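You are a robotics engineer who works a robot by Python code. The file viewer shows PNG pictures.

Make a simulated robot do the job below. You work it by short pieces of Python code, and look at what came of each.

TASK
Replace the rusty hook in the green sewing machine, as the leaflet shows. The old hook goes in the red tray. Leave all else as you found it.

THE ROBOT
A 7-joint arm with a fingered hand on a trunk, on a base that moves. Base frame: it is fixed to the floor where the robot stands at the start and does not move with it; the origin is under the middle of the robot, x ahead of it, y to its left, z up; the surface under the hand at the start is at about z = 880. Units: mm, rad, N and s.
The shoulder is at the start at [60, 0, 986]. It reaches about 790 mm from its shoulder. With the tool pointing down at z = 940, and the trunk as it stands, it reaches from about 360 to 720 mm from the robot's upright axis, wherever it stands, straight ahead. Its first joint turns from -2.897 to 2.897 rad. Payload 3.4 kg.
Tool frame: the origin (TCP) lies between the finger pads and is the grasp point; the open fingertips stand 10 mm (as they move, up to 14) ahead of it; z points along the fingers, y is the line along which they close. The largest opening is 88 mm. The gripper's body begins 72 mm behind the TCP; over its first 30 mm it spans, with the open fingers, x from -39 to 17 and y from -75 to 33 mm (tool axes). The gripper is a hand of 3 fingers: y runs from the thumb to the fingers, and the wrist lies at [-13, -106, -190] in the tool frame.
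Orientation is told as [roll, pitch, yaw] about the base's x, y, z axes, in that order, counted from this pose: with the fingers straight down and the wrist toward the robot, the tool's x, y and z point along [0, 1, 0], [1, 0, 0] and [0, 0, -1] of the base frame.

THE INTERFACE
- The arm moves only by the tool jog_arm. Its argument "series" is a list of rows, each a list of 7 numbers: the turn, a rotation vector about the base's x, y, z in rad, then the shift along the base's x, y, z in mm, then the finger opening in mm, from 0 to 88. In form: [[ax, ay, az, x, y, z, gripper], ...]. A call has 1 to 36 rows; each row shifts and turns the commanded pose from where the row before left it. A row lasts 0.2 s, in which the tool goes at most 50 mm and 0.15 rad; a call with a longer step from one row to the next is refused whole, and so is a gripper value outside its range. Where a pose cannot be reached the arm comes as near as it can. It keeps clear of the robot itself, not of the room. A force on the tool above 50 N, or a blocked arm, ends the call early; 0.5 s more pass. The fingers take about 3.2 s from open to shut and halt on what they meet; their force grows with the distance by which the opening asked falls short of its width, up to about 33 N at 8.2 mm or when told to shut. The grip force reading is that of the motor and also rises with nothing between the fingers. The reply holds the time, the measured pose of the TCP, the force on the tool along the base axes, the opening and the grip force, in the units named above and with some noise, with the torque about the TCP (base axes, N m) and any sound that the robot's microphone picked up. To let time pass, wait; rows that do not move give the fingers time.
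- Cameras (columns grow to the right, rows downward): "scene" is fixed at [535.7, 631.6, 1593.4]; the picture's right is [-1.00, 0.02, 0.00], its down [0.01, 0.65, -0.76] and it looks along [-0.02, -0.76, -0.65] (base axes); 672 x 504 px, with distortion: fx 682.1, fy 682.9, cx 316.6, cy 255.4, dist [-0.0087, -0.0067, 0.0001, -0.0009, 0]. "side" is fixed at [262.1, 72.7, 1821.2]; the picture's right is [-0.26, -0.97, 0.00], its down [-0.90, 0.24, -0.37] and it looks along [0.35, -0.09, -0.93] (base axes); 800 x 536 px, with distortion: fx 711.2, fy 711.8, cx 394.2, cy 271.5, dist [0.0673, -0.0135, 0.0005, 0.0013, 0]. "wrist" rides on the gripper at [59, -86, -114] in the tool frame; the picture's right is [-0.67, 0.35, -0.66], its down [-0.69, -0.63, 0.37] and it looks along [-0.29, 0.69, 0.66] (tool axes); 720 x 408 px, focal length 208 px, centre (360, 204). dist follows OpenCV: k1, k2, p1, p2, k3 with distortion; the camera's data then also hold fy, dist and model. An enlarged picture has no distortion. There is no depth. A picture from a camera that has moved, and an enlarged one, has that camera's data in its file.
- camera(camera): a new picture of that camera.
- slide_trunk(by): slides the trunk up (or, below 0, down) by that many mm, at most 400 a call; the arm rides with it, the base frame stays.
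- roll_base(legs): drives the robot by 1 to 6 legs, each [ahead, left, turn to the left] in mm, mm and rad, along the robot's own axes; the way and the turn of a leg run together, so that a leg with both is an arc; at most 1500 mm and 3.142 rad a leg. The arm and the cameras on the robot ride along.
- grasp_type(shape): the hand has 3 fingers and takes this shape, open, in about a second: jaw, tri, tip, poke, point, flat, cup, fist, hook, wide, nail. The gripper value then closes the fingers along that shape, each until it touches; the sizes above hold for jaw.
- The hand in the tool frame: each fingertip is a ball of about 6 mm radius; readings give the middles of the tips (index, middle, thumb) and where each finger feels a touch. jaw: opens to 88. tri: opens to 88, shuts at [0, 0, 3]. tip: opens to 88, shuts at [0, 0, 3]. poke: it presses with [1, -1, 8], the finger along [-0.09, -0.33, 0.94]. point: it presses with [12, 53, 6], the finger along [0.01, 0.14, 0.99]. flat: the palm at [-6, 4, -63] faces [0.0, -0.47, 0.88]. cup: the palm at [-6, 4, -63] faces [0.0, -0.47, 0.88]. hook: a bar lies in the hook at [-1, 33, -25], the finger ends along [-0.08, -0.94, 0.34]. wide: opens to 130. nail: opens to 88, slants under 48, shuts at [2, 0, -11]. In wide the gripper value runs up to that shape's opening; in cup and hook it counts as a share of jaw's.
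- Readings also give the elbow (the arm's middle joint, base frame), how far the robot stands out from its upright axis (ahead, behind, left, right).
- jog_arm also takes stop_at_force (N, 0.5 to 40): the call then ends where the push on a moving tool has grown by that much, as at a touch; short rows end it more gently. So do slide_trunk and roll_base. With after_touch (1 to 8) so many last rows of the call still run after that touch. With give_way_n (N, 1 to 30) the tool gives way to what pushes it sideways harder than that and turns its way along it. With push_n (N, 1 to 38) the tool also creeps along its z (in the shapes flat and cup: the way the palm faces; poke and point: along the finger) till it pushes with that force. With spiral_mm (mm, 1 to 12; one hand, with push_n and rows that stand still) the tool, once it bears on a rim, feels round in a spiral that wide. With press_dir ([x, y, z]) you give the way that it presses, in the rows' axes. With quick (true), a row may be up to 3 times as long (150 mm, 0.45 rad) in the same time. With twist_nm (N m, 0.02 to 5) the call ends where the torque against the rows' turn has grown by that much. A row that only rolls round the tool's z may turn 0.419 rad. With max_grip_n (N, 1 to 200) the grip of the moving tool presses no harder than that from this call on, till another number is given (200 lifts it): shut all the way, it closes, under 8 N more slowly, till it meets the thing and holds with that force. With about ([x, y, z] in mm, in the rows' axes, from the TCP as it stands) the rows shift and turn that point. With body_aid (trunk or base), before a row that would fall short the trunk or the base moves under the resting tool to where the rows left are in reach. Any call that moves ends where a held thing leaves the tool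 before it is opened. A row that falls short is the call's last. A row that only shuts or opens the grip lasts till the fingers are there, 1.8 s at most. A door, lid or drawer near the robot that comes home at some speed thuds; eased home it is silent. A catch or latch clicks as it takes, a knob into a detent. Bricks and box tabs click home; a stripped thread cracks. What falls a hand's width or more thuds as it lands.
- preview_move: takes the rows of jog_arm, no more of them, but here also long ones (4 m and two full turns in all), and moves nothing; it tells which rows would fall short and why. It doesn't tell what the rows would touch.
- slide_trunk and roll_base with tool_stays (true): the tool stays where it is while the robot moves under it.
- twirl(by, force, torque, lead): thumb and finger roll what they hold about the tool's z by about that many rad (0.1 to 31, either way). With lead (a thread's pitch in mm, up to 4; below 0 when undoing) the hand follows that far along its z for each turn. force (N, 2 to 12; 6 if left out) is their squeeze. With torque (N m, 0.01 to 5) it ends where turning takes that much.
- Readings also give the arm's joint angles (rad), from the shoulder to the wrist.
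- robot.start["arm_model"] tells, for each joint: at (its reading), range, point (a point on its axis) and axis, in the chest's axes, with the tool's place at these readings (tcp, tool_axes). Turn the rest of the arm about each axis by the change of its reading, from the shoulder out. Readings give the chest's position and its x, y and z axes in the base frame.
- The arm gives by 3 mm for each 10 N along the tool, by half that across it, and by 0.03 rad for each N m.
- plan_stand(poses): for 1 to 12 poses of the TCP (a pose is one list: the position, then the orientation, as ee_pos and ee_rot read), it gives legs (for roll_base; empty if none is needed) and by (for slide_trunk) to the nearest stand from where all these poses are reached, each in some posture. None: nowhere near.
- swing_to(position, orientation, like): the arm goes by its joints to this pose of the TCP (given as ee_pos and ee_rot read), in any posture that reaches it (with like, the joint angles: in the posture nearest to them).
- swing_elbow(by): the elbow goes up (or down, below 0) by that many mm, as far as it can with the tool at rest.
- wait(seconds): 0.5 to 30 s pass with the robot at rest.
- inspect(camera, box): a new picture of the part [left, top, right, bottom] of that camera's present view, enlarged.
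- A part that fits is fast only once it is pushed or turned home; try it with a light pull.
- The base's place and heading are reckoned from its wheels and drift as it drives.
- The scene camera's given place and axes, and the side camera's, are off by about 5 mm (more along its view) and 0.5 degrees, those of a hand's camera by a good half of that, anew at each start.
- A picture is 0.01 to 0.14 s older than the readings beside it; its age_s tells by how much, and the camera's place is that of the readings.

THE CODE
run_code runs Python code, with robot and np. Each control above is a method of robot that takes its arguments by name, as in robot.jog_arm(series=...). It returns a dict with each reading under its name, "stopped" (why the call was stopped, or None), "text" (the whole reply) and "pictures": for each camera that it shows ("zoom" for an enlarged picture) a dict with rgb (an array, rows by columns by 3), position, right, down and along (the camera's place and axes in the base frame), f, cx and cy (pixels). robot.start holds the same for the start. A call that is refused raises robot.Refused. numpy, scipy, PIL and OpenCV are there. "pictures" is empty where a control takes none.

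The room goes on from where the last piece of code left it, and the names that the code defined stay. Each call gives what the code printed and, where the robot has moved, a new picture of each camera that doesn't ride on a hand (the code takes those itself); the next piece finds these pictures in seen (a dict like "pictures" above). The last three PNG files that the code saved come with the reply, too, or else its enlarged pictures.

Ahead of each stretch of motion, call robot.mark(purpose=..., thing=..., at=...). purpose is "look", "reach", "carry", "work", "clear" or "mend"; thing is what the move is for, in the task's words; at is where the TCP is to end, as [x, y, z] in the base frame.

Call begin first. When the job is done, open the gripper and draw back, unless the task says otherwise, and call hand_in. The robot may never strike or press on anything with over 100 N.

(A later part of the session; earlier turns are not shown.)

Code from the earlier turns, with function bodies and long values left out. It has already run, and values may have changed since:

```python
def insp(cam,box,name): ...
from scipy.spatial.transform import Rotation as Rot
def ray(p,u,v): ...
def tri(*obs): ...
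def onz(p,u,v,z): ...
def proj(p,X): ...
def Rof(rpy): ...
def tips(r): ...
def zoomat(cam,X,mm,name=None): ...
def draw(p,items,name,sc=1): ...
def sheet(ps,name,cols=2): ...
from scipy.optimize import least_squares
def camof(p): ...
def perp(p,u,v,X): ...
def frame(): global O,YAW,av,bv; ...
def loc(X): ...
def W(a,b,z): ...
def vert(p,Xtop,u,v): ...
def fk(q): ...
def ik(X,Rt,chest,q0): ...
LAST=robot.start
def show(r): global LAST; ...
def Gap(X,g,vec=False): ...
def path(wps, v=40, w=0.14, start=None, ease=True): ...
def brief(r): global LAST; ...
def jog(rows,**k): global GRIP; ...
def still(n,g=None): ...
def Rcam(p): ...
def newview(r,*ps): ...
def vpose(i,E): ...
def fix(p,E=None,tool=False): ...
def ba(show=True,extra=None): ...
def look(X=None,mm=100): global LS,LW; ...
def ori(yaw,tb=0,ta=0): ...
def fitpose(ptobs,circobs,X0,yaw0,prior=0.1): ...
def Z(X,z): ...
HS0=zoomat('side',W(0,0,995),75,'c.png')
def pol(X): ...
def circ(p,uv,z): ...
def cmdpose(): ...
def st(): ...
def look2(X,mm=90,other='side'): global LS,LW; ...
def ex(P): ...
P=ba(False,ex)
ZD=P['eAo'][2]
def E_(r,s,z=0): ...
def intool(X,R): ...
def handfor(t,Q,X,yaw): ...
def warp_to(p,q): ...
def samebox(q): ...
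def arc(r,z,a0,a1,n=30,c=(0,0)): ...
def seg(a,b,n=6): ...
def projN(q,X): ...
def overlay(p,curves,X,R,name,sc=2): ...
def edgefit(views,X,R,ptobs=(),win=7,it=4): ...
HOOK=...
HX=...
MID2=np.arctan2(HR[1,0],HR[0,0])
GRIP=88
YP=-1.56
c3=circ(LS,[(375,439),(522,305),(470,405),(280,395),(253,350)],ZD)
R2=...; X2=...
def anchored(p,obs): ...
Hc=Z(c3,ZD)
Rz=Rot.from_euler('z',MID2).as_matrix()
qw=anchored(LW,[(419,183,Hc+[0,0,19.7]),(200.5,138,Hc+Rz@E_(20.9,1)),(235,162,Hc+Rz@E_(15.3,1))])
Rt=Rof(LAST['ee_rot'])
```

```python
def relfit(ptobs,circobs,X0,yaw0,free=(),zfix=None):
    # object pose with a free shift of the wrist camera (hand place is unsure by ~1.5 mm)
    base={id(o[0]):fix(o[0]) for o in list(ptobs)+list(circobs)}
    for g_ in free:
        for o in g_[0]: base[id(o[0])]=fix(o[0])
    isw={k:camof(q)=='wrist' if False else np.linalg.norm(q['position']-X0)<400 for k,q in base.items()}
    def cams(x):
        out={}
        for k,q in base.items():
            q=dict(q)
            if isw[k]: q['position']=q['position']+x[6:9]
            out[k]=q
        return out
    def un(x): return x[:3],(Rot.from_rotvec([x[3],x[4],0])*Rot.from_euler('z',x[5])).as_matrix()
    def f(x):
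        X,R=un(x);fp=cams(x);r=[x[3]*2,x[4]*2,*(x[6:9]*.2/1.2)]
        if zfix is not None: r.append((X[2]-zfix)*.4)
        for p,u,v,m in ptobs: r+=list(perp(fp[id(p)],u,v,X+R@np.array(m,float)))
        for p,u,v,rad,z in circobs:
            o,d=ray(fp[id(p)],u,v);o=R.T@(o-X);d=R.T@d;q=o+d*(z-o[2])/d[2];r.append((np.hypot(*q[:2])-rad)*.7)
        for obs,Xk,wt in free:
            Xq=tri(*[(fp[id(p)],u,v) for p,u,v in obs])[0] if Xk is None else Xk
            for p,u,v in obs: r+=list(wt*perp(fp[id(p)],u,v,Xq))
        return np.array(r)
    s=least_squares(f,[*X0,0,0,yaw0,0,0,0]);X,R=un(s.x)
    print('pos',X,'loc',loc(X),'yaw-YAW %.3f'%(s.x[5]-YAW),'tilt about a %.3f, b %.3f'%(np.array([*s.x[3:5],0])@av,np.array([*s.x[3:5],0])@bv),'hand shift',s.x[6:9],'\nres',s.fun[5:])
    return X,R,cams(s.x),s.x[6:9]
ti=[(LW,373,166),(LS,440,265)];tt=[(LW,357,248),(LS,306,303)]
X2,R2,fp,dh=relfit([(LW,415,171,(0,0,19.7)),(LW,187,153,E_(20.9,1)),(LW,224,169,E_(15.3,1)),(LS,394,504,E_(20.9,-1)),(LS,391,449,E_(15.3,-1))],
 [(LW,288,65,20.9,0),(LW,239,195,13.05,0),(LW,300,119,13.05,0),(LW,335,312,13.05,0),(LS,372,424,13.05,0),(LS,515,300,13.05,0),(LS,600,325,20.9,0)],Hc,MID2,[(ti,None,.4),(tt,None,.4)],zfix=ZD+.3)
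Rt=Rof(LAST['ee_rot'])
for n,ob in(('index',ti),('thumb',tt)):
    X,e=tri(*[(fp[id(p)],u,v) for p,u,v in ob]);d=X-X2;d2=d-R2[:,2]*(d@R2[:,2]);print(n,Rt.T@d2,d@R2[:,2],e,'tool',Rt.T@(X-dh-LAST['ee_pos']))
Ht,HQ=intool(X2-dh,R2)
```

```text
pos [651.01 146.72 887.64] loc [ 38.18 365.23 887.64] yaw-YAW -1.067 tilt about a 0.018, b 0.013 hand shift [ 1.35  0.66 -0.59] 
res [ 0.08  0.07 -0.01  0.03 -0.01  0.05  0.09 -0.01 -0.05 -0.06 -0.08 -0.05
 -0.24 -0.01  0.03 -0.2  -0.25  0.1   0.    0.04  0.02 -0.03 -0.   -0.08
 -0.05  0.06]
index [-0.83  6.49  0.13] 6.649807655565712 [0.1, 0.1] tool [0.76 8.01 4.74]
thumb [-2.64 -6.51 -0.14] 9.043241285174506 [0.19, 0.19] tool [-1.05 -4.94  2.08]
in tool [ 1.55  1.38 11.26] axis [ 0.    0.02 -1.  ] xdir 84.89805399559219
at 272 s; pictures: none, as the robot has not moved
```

```python
r=jog([[0,0,0,0,0,0,12],[0,0,0,1.7,-0.6,0,12]]+still(2,12))
look2(Z(HX,893),75,'side')
```

```text
clock: 274.1 | ee_pos: [649.8, 144.6, 898.1] | ee_rot: [0.0, 0.002, -1.56] | force: [0.0, 0.0, 0.2] | mean force: [0.13, -0.3, 0.21] | torque: [-0.01, -0.01, 0.02] | finger_gap: 10.3 | gripper_force: 0.0 | fingertips: [[-0.2, 12.3, 4.6], [-6.6, -3.0, -40.1], [-0.2, -11.1, 3.2]] | joint angles: [0.093, 0.752, 0.63, 1.278, -0.981, 1.607, 2.189] | joints allow a turn about the tool's z of: [0.698, -3.84]
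at 274 s; pictures: scene, side, a.png, b.png
```

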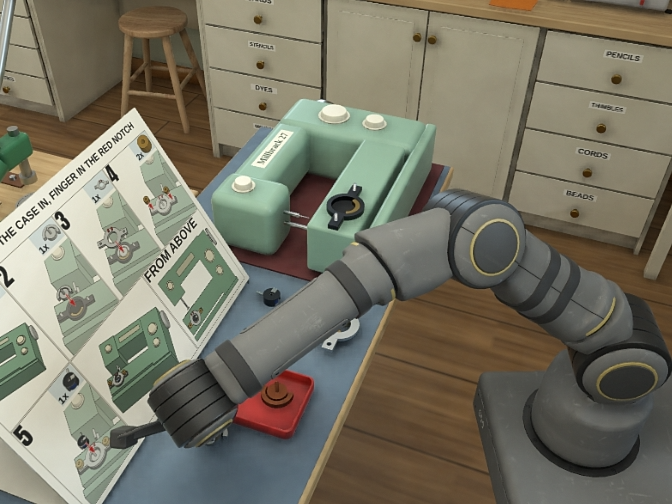

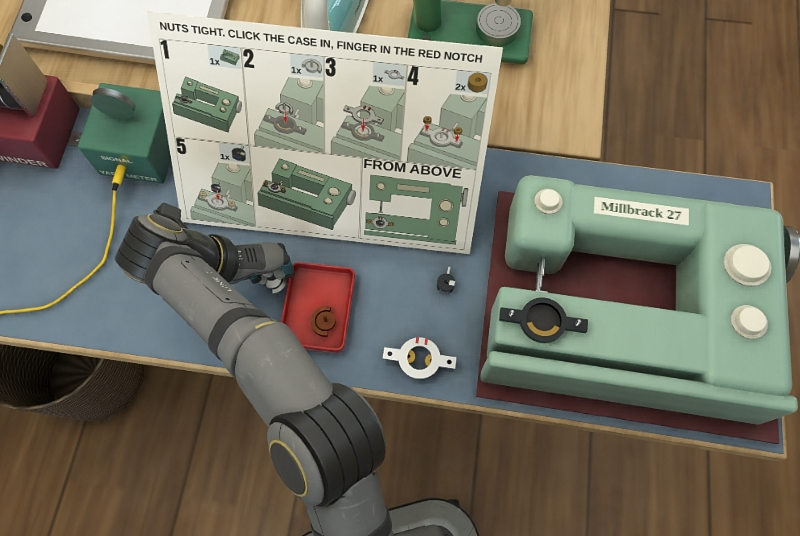

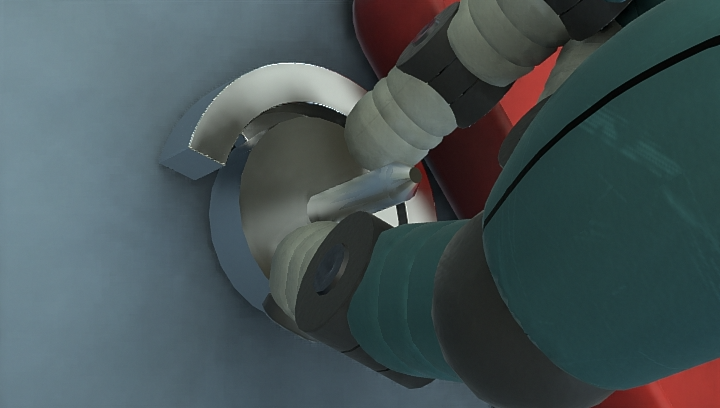

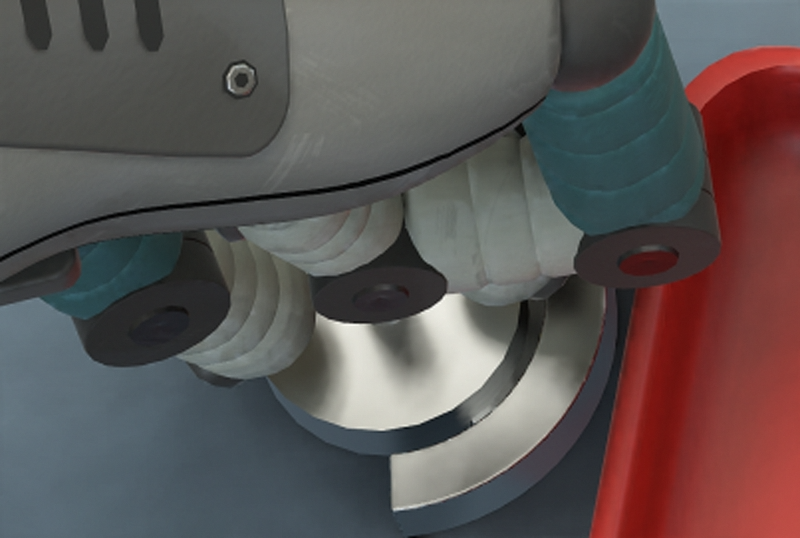

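```python
def tiprel():
    Rt=Rof(LAST['ee_rot'])
    for n,ob in(('index',ti),('thumb',tt)):
        X,e=tri(*[(fp[id(p)],u,v) for p,u,v in ob]);d=X-X2;d2=d-R2[:,2]*(d@R2[:,2]);print(n,Rt.T@d2,d@R2[:,2],e,'tool',Rt.T@(X-dh-LAST['ee_pos']))
ti=[(LW,387,130),(LS,502,247)];tt=[(LW,326,278),(LS,246,309)]
X2,R2,fp,dh=relfit([(LW,415,174,(0,0,19.7)),(LW,189,147,E_(20.9,1)),(LW,225,165,E_(15.3,1)),(LS,392,511,E_(20.9,-1)),(LS,389,455,E_(15.3,-1))],
 [(LW,290,62,20.9,0),(LW,239,195,13.05,0),(LW,302,116,13.05,0),(LS,372,430,13.05,0),(LS,520,305,13.05,0),(LS,604,320,20.9,0)],Hc,MID2,[(ti,None,.4),(tt,None,.4)],zfix=ZD)
tiprel();Ht,HQ=intool(X2-dh,R2)
```

```text
pos [650.46 146.38 887.33] loc [ 37.81 364.7  887.33] yaw-YAW -1.104 tilt about a -0.015, b 0.004 hand shift [ 0.63  2.1  -0.73] 
res [ 0.08  0.13  0.02 -0.06  0.04  0.07  0.04 -0.11 -0.1   0.05 -0.06 -0.09
 -0.23  0.04 -0.19 -0.2   0.01  0.    0.01  0.01 -0.01  0.   -0.06 -0.04
  0.05]
index [-0.04 12.35 -0.17] 6.550191994553293 [0.04, 0.04] tool [ 0.05 12.6   3.32]
thumb [ -0.79 -12.16   0.16] 8.630410886023883 [0.16, 0.16] tool [ -0.67 -11.94   1.57]
in tool [ 0.03  0.34 10.04] axis [ 0.01 -0.01 -1.  ] xdir 87.01925693221168
at 274 s; pictures: none, as the robot has not moved
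```

```python
r=jog([[0,0,0,0.3,0,0,0]]+still(2,0),max_grip_n=8)
look2(Z(HX,893),75,'side')
```

```text
clock: 275.3 | ee_pos: [649.8, 144.5, 898.2] | ee_rot: [0.0, 0.002, -1.56] | force: [-0.6, -0.2, -0.7] | mean force: [-0.26, 0.06, -0.2] | torque: [-0.03, 0.0, 0.03] | finger_gap: 2.9 | gripper_force: 7.9 | fingertips: [[1.2, 5.9, 2.6], [-6.8, -3.5, -43.8], [-0.1, -7.2, 1.9]] | touch: [[1.3, 1.8, 4.2], -, [0.4, -3.7, 2.4]] | joint angles: [0.093, 0.75, 0.63, 1.278, -0.981, 1.607, 2.189] | joints allow a turn about the tool's z of: [0.698, -3.84]
at 275 s; pictures: scene, side, a.png, b.png
```

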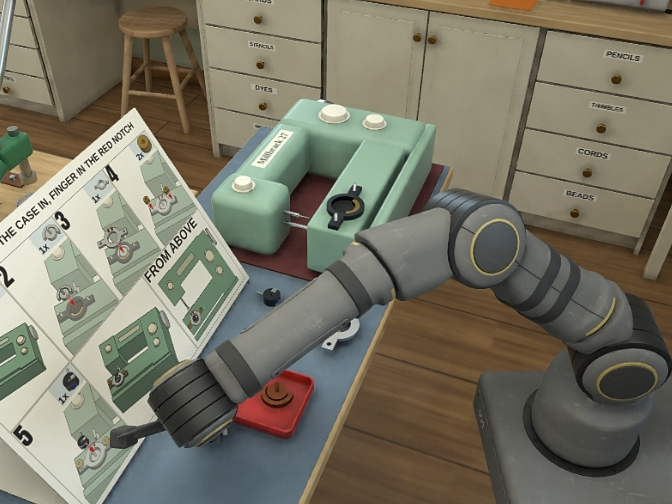

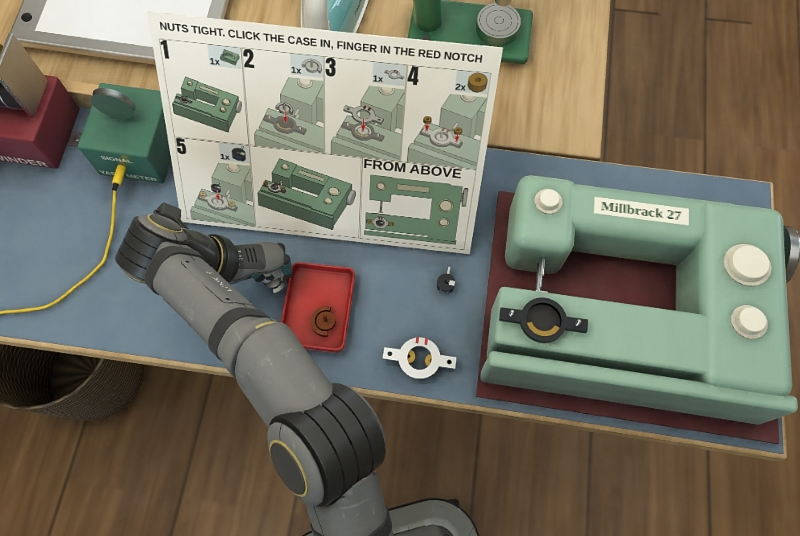

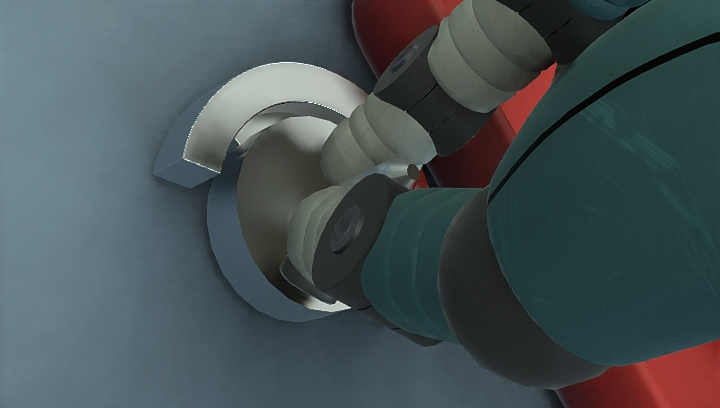

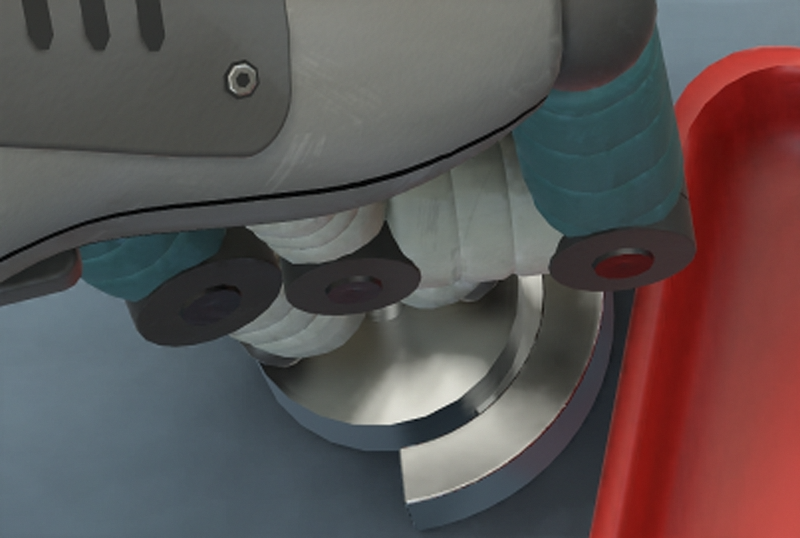

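```python
ti=[(LW,362,158),(LS,436,250)];tt=[(LW,343,242),(LS,296,287)]
X2,R2,fp,dh=relfit([(LW,413,172,(0,0,19.7)),(LW,183,158,E_(20.9,1)),(LW,220,173,E_(15.3,1)),(LS,406,503,E_(20.9,-1)),(LS,400,448,E_(15.3,-1))],
 [(LW,287,62,20.9,0),(LW,236,195,13.05,0),(LW,300,115,13.05,0),(LW,330,312,13.05,0),(LS,372,425,13.05,0),(LS,517,305,13.05,0),(LS,602,320,20.9,0)],Hc,MID2,[(ti,None,.4),(tt,None,.4)],zfix=ZD+.3)
tiprel();Ht,HQ=intool(X2-dh,R2);NH0W=LW
hp,ho=handfor(Ht,HQ,W(-0.6,0,1006),YAW);print(hp,ho)
assert abs(ho[0])<.08 and abs(ho[1])<.08
robot.mark(purpose='carry',thing='new hook',at=list(W(0,0,1003)))
s0=st()
rows=path([(s0[0]+[0,0,42],YP,0),(W(15,240,985),-1.0,0),(W(5,105,1036),-0.6,0),(W(0,15,1036),ho,0),(Z(hp,1030),ho,0),(hp,ho,0)],v=30,w=.12,start=s0)
pv=robot.preview_move(series=rows)['text'];print(len(rows),pv);assert pv.startswith('every')
rows=path([(s0[0]+[0,0,42],YP,0),(W(15,240,985),-1.0,0),(W(5,105,1036),-0.6,0),(Z(hp,1034),ho,0)],v=30,w=.12,start=s0)+path([(hp,ho,0)],v=9,start=(Z(hp,1034),ho))
r=jog(rows+still(2,0))
look(W(0,0,1000),75)
```

```text
pos [650.93 146.46 887.62] loc [ 38.21 364.96 887.62] yaw-YAW -1.027 tilt about a -0.004, b 0.009 hand shift [ 0.66  1.96 -0.66] 
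res [ 0.07  0.11  0.   -0.06  0.04  0.08  0.02 -0.04 -0.07 -0.03 -0.06 -0.12
 -0.22  0.09  0.   -0.15 -0.24  0.05  0.    0.03  0.02 -0.03 -0.   -0.05
 -0.03  0.04]
index [ 0.83  6.31 -0.  ] 6.457986943285263 [0.08, 0.08] tool [1.37 6.31 3.46]
thumb [-0.72 -7.09  0.01] 9.207314117246224 [0.11, 0.11] tool [-0.16 -7.09  0.72]
in tool [0.47 0.02 9.92] axis [ 0.01 -0.   -1.  ] xdir 82.60960166185836
[ 471.46 -174.33 1015.91] [ 0.01  0.   -0.53]
16 every row is in reach
fingertips at the last pose, as now bent (base frame): [[477.0, -176.0, 1013.0], [465.0, -179.0, 1060.0], [466.0, -171.0, 1014.0]]
clock: 280.2 | ee_pos: [471.3, -176.4, 1016.7] | ee_rot: [0.011, -0.002, -0.538] | force: [0.1, 1.1, -0.5] | mean force: [0.09, 0.09, -0.51] | torque: [-0.01, 0.04, -0.01] | finger_gap: 1.8 | gripper_force: 7.8 | fingertips: [[1.9, 6.1, 2.8], [-7.1, -1.2, -49.8], [1.3, -7.4, 1.8]] | touch: [[1.3, 2.0, 3.3], -, [1.4, -2.6, 2.9]] | joint angles: [0.663, -0.122, -0.183, 1.939, 0.264, 0.721, -0.454] | joints allow a turn about the tool's z of: [2.443, -1.92]
at 280 s; pictures: scene, side, a.png, b.png
```

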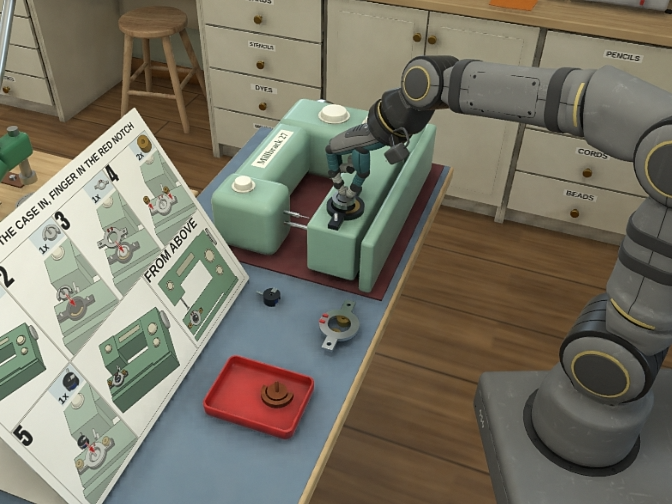

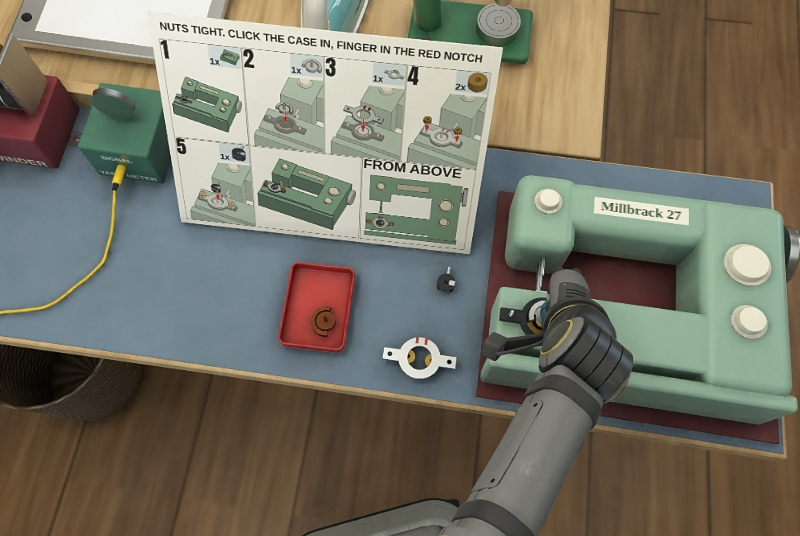

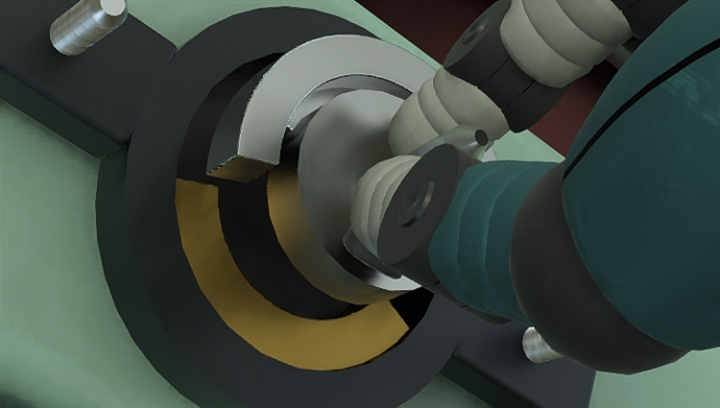

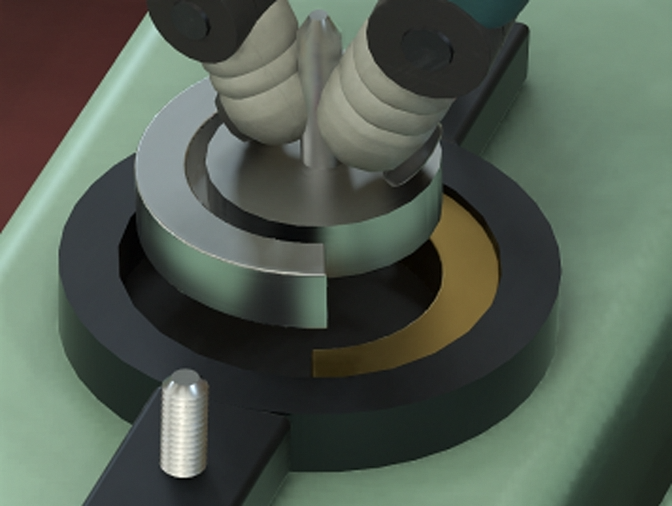

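```python
LD=zoomat('side',W(0,5,1000),70,'c.png')
dLi=tri((fix(HS0),208,341),(fix(LS),313,349));print(dLi,pol(dLi[0]))
ZDR=dLi[0][2]
DR={k:onz(fix(HS0),u,v,ZDR) for k,(u,v) in dict(Lo=(147,353),Li=(208,341),Ri=(511,383),Ro=(568,414)).items()}
print({k:proj(fix(LW),X) for k,X in DR.items()},proj(fix(LW),P['sL']))
circ(HS0,[(350,86),(135,285),(595,315),(385,524),(180,165),(540,170),(200,440),(530,465)],993.4);circ(LS,[(58,262),(561,265),(310,412),(100,350),(500,362)],993.4);print(O)
```

```text
(array([ 472.61, -159.08,  991.51]), [0.05, 0.05]) (15.0, 112.0)
{'Lo': array([167.09, 184.09]), 'Li': array([209.21, 193.17]), 'Ri': array([377.29, 299.58]), 'Ro': array([402.49, 333.71])} [102.53   7.85]
circle [ 472.04 -174.04   21.32] [-0.1   0.17 -0.07  0.2  -0.13  0.24 -0.1  -0.21]
circle [ 472.66 -173.16   28.14] [-0.37  0.19 -0.22  0.56 -0.15]
[ 472.3  -174.07 1010.65]
at 280 s; pictures: c.png
```

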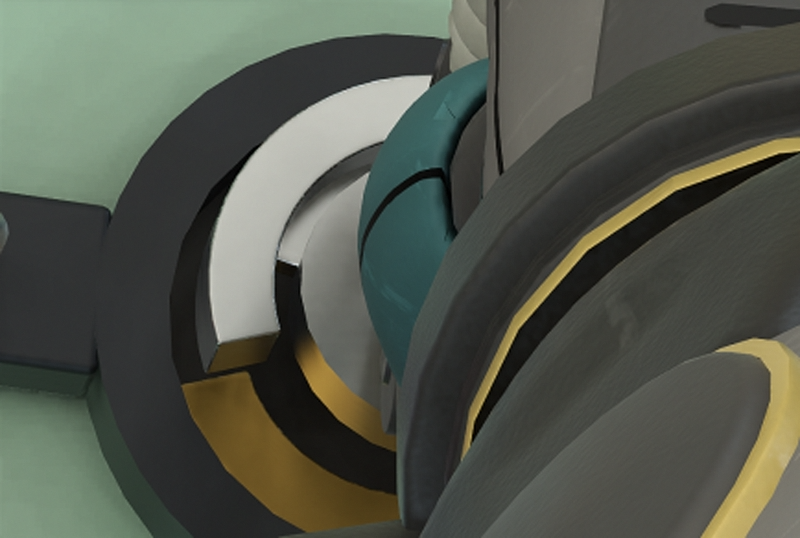

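```python
anc=[([(LW,175,179)],DR['Lo'],1),([(LW,217,186)],DR['Li'],1),([(LW,410,331)],DR['Ro'],1)]
X2,R2,fp,dh=relfit([(LW,481,137,(0,0,19.7)),(LW,238,155,E_(20.9,1)),(LW,279,164,E_(15.3,1)),(LS,326,275,E_(20.9,1)),(LS,324,243,E_(15.3,1)),(LS,319,14,(0,0,19.7)),(LD,217,343,E_(20.9,1)),(LD,278,333,E_(15.3,1))],
 [(LW,347,34,20.9,0),(LW,298,170,13.05,0),(LW,365,89,13.05,0),(LW,395,290,13.05,0),(LS,135,168,20.9,0),(LS,206,162,13.05,0),(LS,325,226,13.05,0),(LS,442,160,13.05,0),(LS,184,165,15.3,0),(LD,210,275,20.9,0),(LD,400,76,20.9,0),(LD,260,148,20.9,0),(LD,301,280,13.05,0)],W(0,0,1006),YAW,anc)
Ht,HQ=intool(X2-dh,R2);print('bottom',loc(X2-6.9*R2[:,2]),cmdpose(),LAST['ee_pos'])
```

```text
pos [ 471.05 -174.45 1006.7 ] loc [  -1.     -0.83 1006.7 ] yaw-YAW 0.126 tilt about a -0.055, b 0.037 hand shift [-0.53  0.61 -0.89] 
res [ 0.1  -0.16 -0.07  0.07  0.06  0.07 -0.1  -0.09  0.09 -0.11  0.08 -0.1
  0.08  0.03  0.19 -0.26 -0.06 -0.2   0.06 -0.15  0.05  0.02 -0.39  0.03
  0.17 -0.09 -0.13 -0.08 -0.11  0.03 -0.02  0.03  0.26 -0.   -0.29]
in tool [ 1.2  -0.47  9.13] axis [ 0.07  0.03 -1.  ] xdir 75.20568654512238
bottom [ -1.26  -1.21 999.81] [ 471.83 -174.78 1016.35] [471.3, -176.4, 1016.7]
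at 280 s; pictures: scene, side
```

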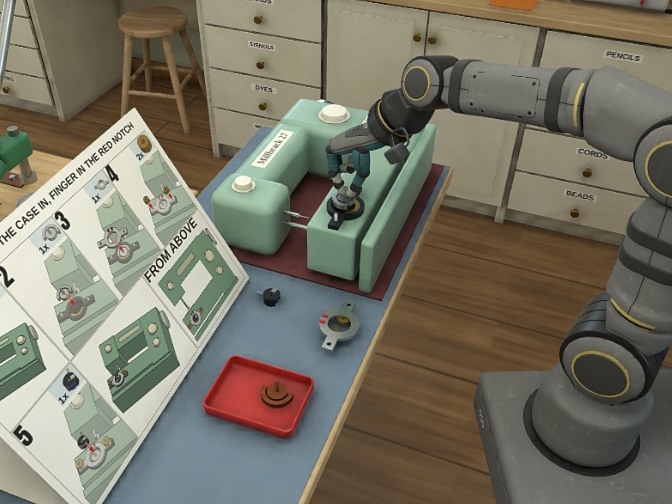

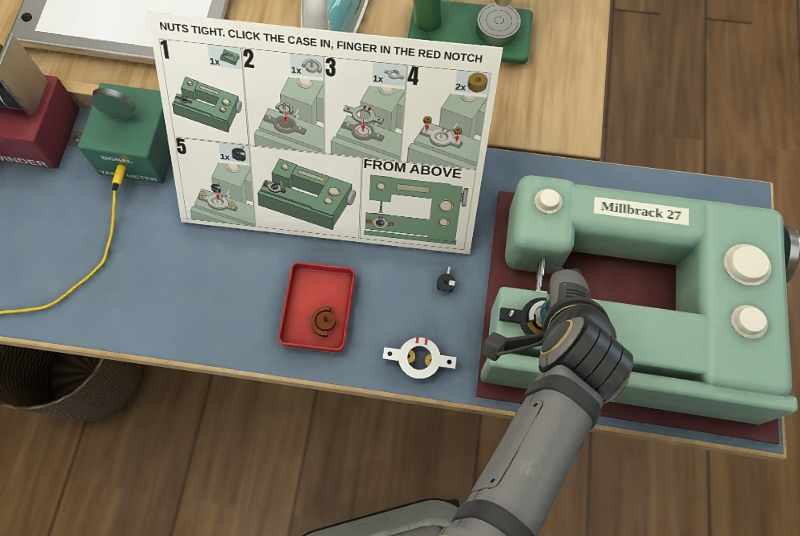

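```python
hp,ho=handfor(Ht,HQ,W(-0.7,-0.1,1001.8),YAW);print(hp,ho)
s0=(0.5*(cmdpose()+np.array(LAST['ee_pos'])+dh),LAST['ee_rot'])
r=jog(path([(hp,ho,0)],v=4,w=.06,start=s0)+still(2,0),stop_at_force=2.5)
look(W(0,0,1000),75);LD=zoomat('side',W(0,5,1000),70,'c.png')
```

```text
[ 470.63 -175.45 1010.83] [ 0.07 -0.03 -0.66]
clock: 281.7 | ee_pos: [470.9, -174.7, 1012.4] | ee_rot: [0.072, -0.035, -0.658] | force: [-0.4, 0.1, -0.1] | mean force: [-0.07, -0.23, -0.63] | torque: [0.01, -0.01, 0.02] | finger_gap: 1.8 | gripper_force: 8.0 | fingertips: [[1.9, 6.1, 2.8], [-7.1, -1.2, -49.8], [1.3, -7.4, 1.8]] | touch: [[1.4, 3.2, 3.6], -, [0.8, -2.7, 2.9]] | joint angles: [0.675, -0.15, -0.168, 1.997, 0.251, 0.648, -0.319] | joints allow a turn about the tool's z of: [2.443, -2.094]
at 282 s; pictures: scene, side, a.png, b.png, c.png
```

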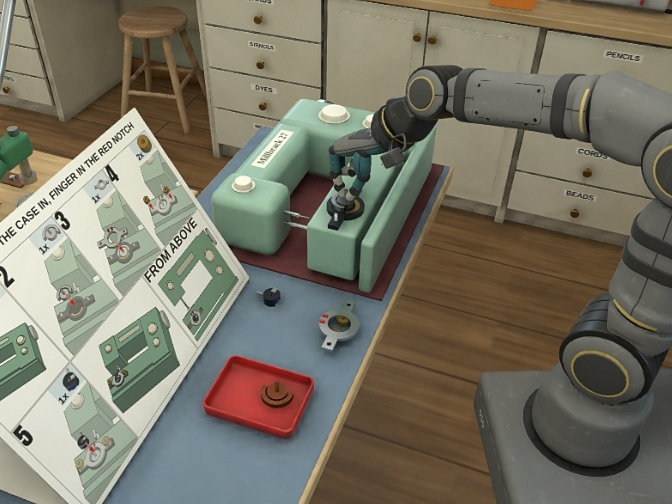

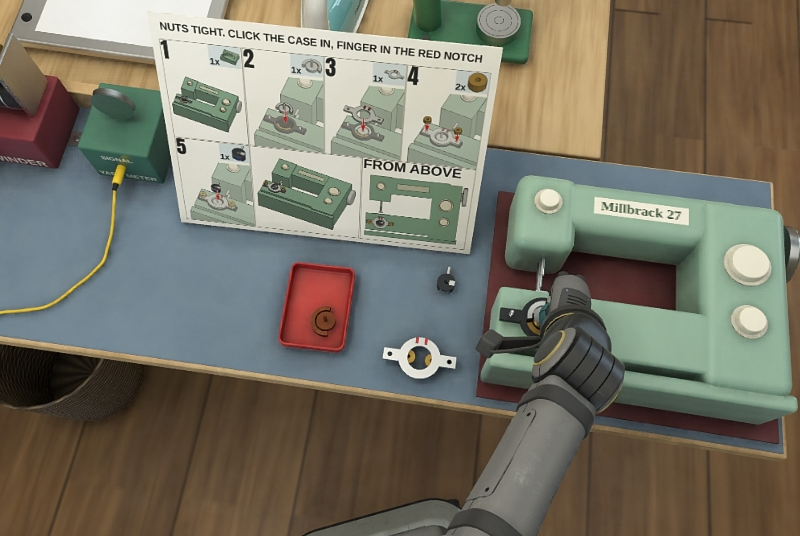

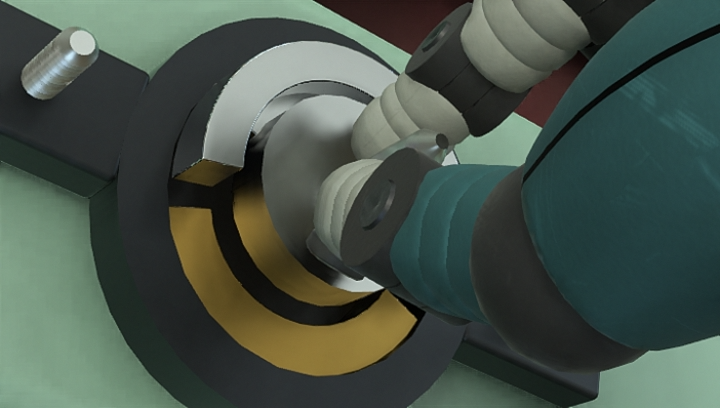

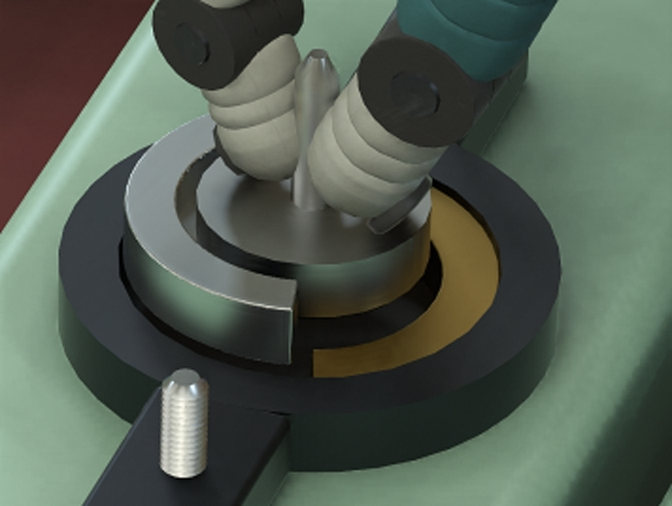

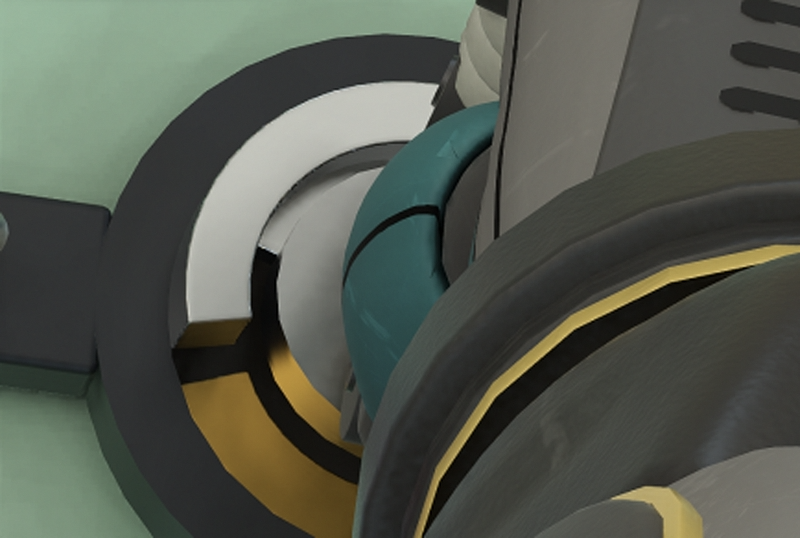

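```python
anc=[([(LW,169,206)],DR['Lo'],1),([(LW,211,209)],DR['Li'],1),([(LW,417,321)],DR['Ro'],1),([(LW,386,289)],DR['Ri'],1)]
X2,R2,fp,dh=relfit([(LW,442,141,(0,0,19.7)),(LW,202,158,E_(20.9,1)),(LW,243,167,E_(15.3,1)),(LS,292,310,E_(20.9,1)),(LS,296,280,E_(15.3,1)),(LS,318,53,(0,0,19.7)),(LD,189,322,E_(20.9,1)),(LD,251,318,E_(15.3,1)),(LS,290,364,E_(20.9,1,-6.9)),(LD,172,347,E_(20.9,1,-6.9)),(LW,173,177,E_(20.9,1,-6.9))],
 [(LW,305,41,20.9,0),(LW,261,175,13.05,0),(LW,328,95,13.05,0),(LW,360,292,13.05,0),(LS,124,205,20.9,0),(LS,195,198,13.05,0),(LS,312,264,13.05,0),(LS,431,200,13.05,0),(LS,175,203,15.3,0),(LD,187,285,20.9,0),(LD,405,82,20.9,0),(LD,240,150,20.9,0),(LD,277,290,13.05,0)],W(0,0,1002),YAW,anc)
Ht,HQ=intool(X2-dh,R2);print('bottom',loc(X2-6.9*R2[:,2]),cmdpose(),LAST['ee_pos'])
```

```text
pos [ 472.14 -173.43 1001.29] loc [  -0.4     0.53 1001.29] yaw-YAW 0.007 tilt about a 0.021, b 0.009 hand shift [-0.22  0.31 -0.67] 
res [-0.04 -0.14  0.1   0.07  0.05  0.09 -0.05 -0.1   0.16 -0.04  0.01 -0.05
 -0.05  0.    0.02 -0.07 -0.   -0.4   0.11 -0.06  0.19 -0.03 -0.01 -0.18
  0.06 -0.04  0.1   0.06 -0.61  0.01  0.05 -0.09 -0.12 -0.1  -0.15 -0.17
  0.08 -0.14  0.06 -0.06 -0.25  0.2   0.07]
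in tool [ 0.9   0.2  10.54] axis [ 0.05  0.05 -1.  ] xdir 75.24322361946167
bottom [ -0.46   0.68 994.4 ] [ 471.26 -175.01 1011.17] [470.9, -174.7, 1012.4]
at 282 s; pictures: scene, side
```

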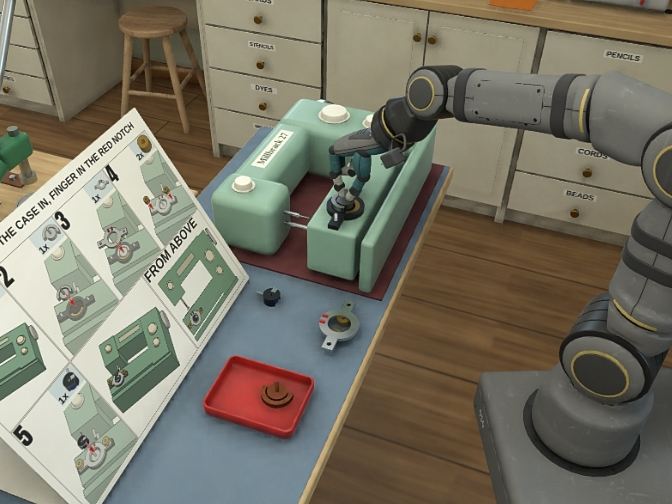

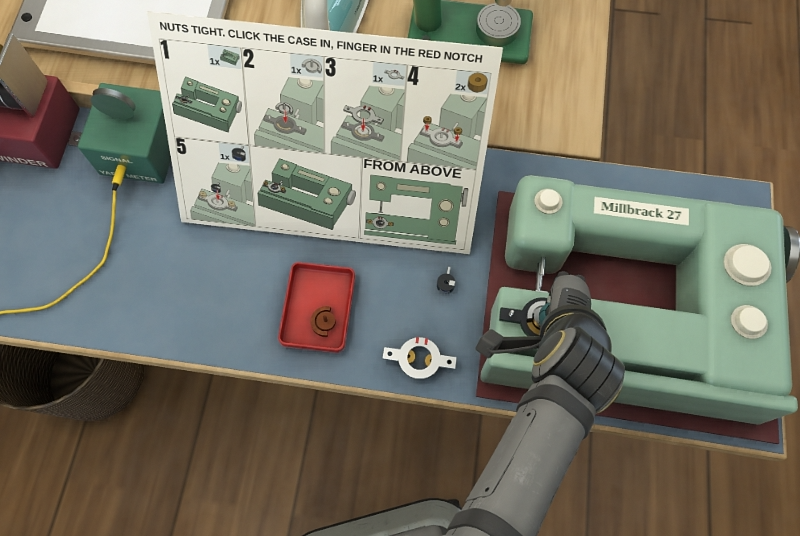

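```python
d=-0.4*av-0.65*bv
r=jog([[0,0,0,d[0],d[1],-0.6,0]]+[[0,0,0,0,0,-1.0,0]]*9,stop_at_force=2.0)
look(W(0,0,1000),75);LD=zoomat('side',W(0,5,1000),70,'c.png')
```

```text
clock: 283.9 | ee_pos: [468.5, -174.7, 1006.3] | ee_rot: [0.072, -0.035, -0.658] | force: [-0.3, 0.0, 2.2] | torque: [-0.05, -0.04, -0.01] | finger_gap: 2.0 | gripper_force: 7.6 | fingertips: [[1.9, 6.1, 2.8], [-7.1, -1.2, -49.8], [1.3, -7.4, 1.8]] | touch: [[2.0, 3.2, 4.2], -, [2.2, -3.8, 2.5]] | joint angles: [0.675, -0.147, -0.173, 2.009, 0.26, 0.634, -0.332] | joints allow a turn about the tool's z of: [2.443, -2.094] | stopped in row 9: the force on the tool changed by as much as was asked; the commanded pose now lies on the row's line, as far along as the tool got
at 284 s; pictures: scene, side, a.png, b.png, c.png
```

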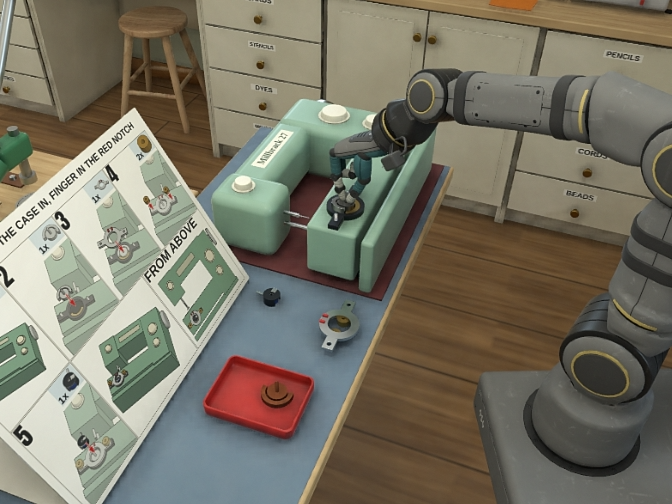

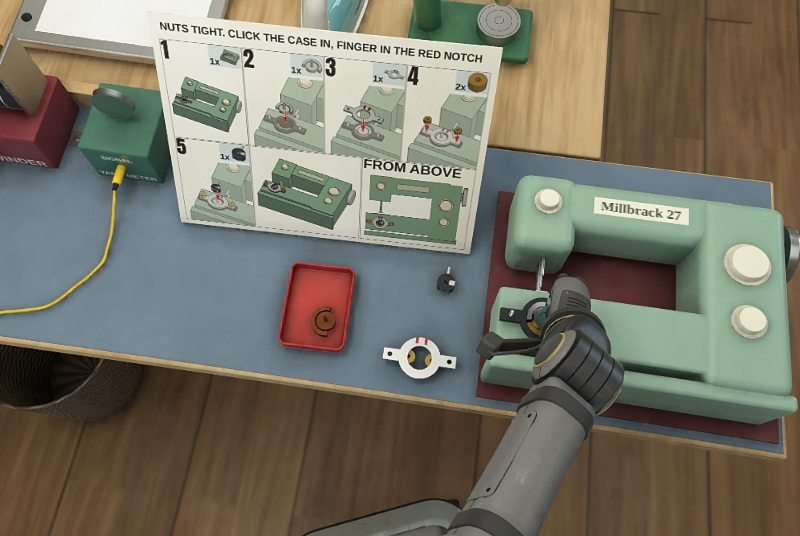

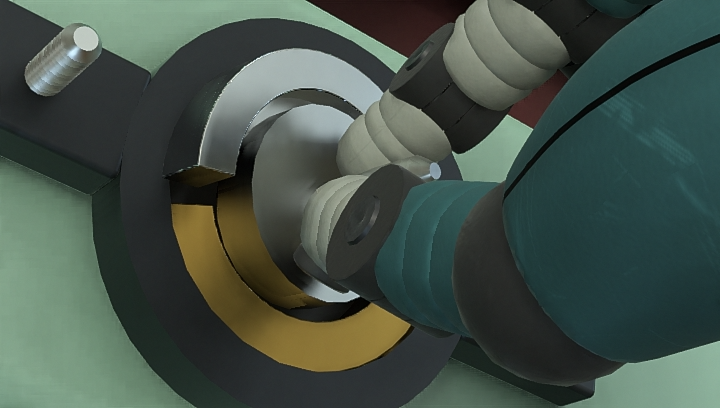

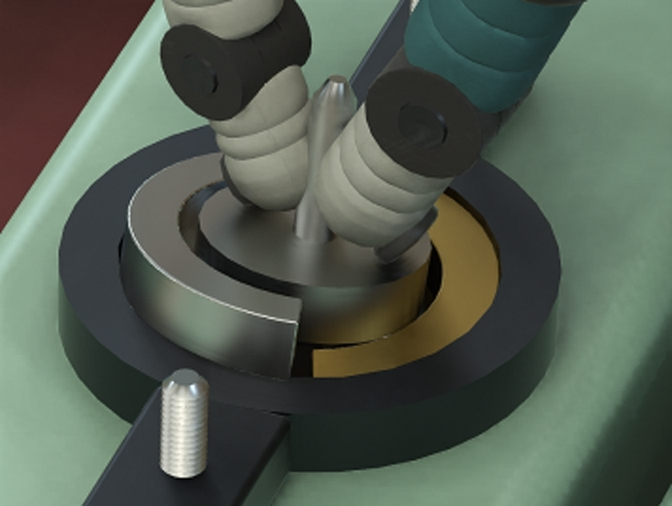

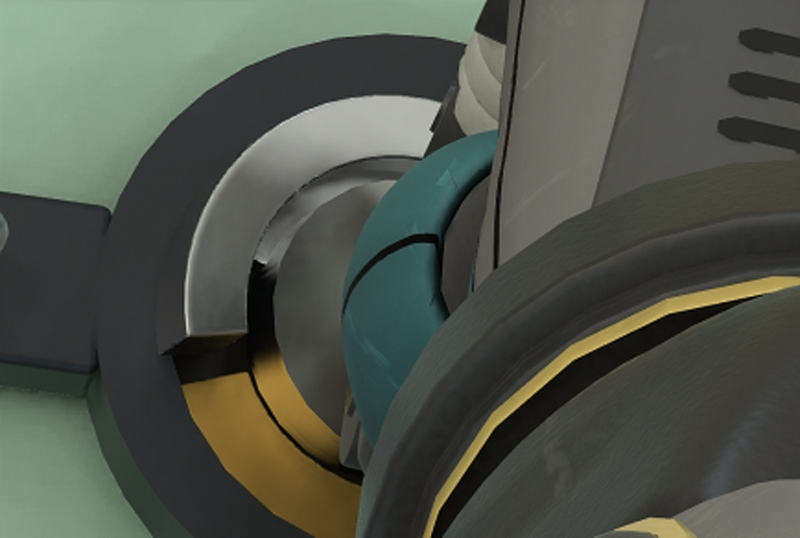

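```python
anc=[([(LW,172,204)],DR['Lo'],1),([(LW,213,206)],DR['Li'],1)]
X2,R2,fp,dh=relfit([(LW,435,171,(0,0,19.7)),(LW,198,164,E_(20.9,1)),(LW,235,174,E_(15.3,1)),(LS,297,322,E_(20.9,1)),(LS,301,299,E_(15.3,1)),(LS,337,78,(0,0,19.7)),(LD,187,336,E_(20.9,1)),(LD,248,333,E_(15.3,1)),(LS,291,378,E_(20.9,1,-6.9)),(LD,161,353,E_(20.9,1,-6.9)),(LW,164,177,E_(20.9,1,-6.9))],
 [(LW,298,48,20.9,0),(LW,252,180,13.05,0),(LW,315,104,13.05,0),(LW,338,302,13.05,0),(LS,128,215,20.9,0),(LS,199,225,13.05,0),(LS,325,287,13.05,0),(LS,178,220,15.3,0),(LD,184,300,20.9,0),(LD,385,95,20.9,0),(LD,272,305,13.05,0)],W(0,0,1000),YAW,anc)
Ht,HQ=intool(X2-dh,R2);print('bottom',loc(X2-6.9*R2[:,2]),cmdpose(),LAST['ee_pos'])
for q in arc(20.9,-6.9,-103,103,9): X=X2+R2@q;print(pol(X),round(X[2],1))
for q in arc(13.05,-6.9,120,240,5): X=X2+R2@q;print('disc',pol(X),round(X[2],1))
```

```text
pos [ 471.82 -173.19  997.07] loc [ -0.79   0.63 997.07] yaw-YAW 0.017 tilt about a 0.161, b -0.049 hand shift [ 1.24 -0.14  0.89] 
res [ 0.1  -0.3   0.13  0.11  0.1   0.14  0.05 -0.01  0.14 -0.15  0.14 -0.2
 -0.03 -0.06 -0.07 -0.09 -0.18 -0.16  0.02  0.03  0.18 -0.01  0.02 -0.22
  0.04 -0.    0.05  0.01 -0.53  0.06  0.01 -0.07 -0.14 -0.19 -0.09 -0.11
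  0.07]
in tool [ 1.85  0.29 10.29] axis [-0.1   0.03 -0.99] xdir 74.70491464033428
bottom [ -0.45   1.74 990.27] [ 470.66 -175.41 1006.04] [468.5, -174.7, 1006.3]
(19.0, -104.4) 986.8
(18.9, -76.0) 987.2
(19.2, -47.9) 988.3
(19.8, -20.6) 989.8
(20.5, 5.6) 991.3
(21.2, 31.1) 992.7
(21.8, 55.9) 993.6
(22.2, 80.3) 993.8
(22.5, 104.3) 993.3
disc (14.7, 119.3) 991.7
disc (14.3, 145.9) 990.7
disc (13.6, 173.4) 989.6
disc (12.6, -157.3) 988.6
disc (11.6, -125.3) 988.1
at 284 s; pictures: scene, side
```

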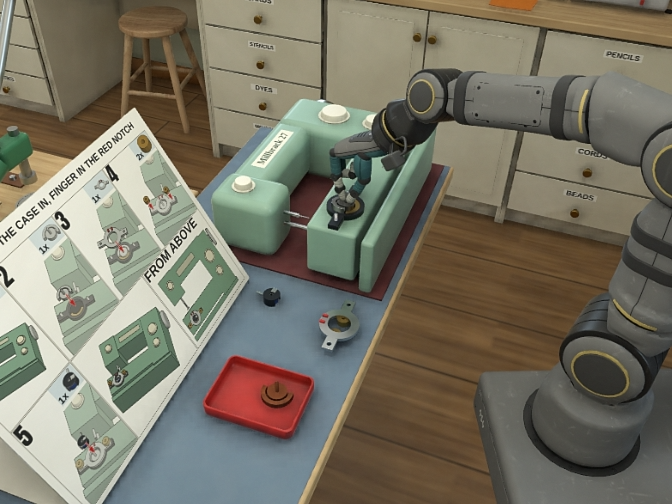

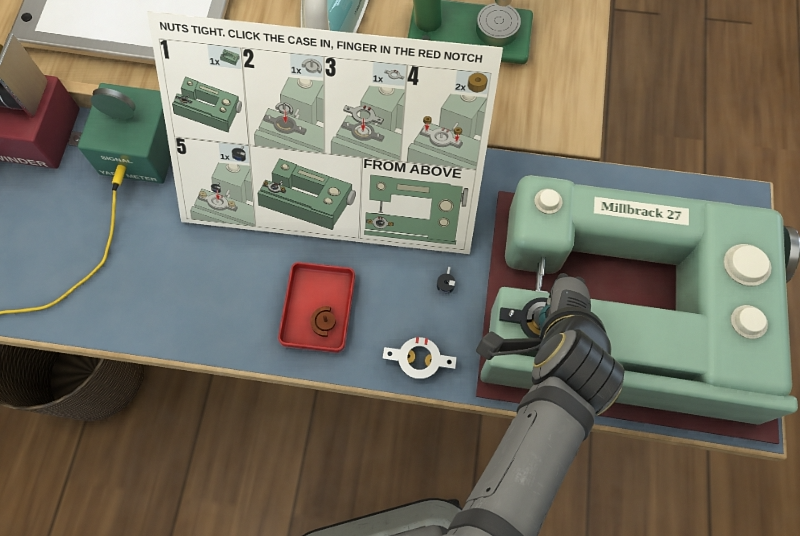

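```python
robot.mark(purpose='work',thing='new hook',at=list(W(0,0,1003)))
def L(a=0,b=0,z=0,ra=0,rb=0,rz=0,g=None):
    d=a*av+b*bv+[0,0,z];w=ra*av+rb*bv+[0,0,rz];return [*w,*d,GRIP if g is None else g]
r=jog([L(0,-0.6,1.2),L(0,-1.2,0)]+still(2,0))
look(W(0,0,1000),75);LD=zoomat('side',W(0,5,1000),70,'c.png')
```

```text
clock: 284.8 | ee_pos: [469.8, -176.8, 1007.3] | ee_rot: [0.072, -0.035, -0.658] | force: [1.1, 1.1, -0.8] | mean force: [0.34, 0.37, -0.2] | torque: [0.01, 0.0, 0.0] | finger_gap: 2.0 | gripper_force: 8.2 | fingertips: [[1.9, 6.1, 2.8], [-7.1, -1.2, -49.8], [1.7, -6.8, 2.0]] | touch: [[1.7, 1.9, 2.7], -, [1.8, -3.4, 2.7]] | joint angles: [0.675, -0.145, -0.178, 2.004, 0.264, 0.639, -0.337] | joints allow a turn about the tool's z of: [2.443, -2.094]
at 285 s; pictures: scene, side, a.png, b.png, c.png
```

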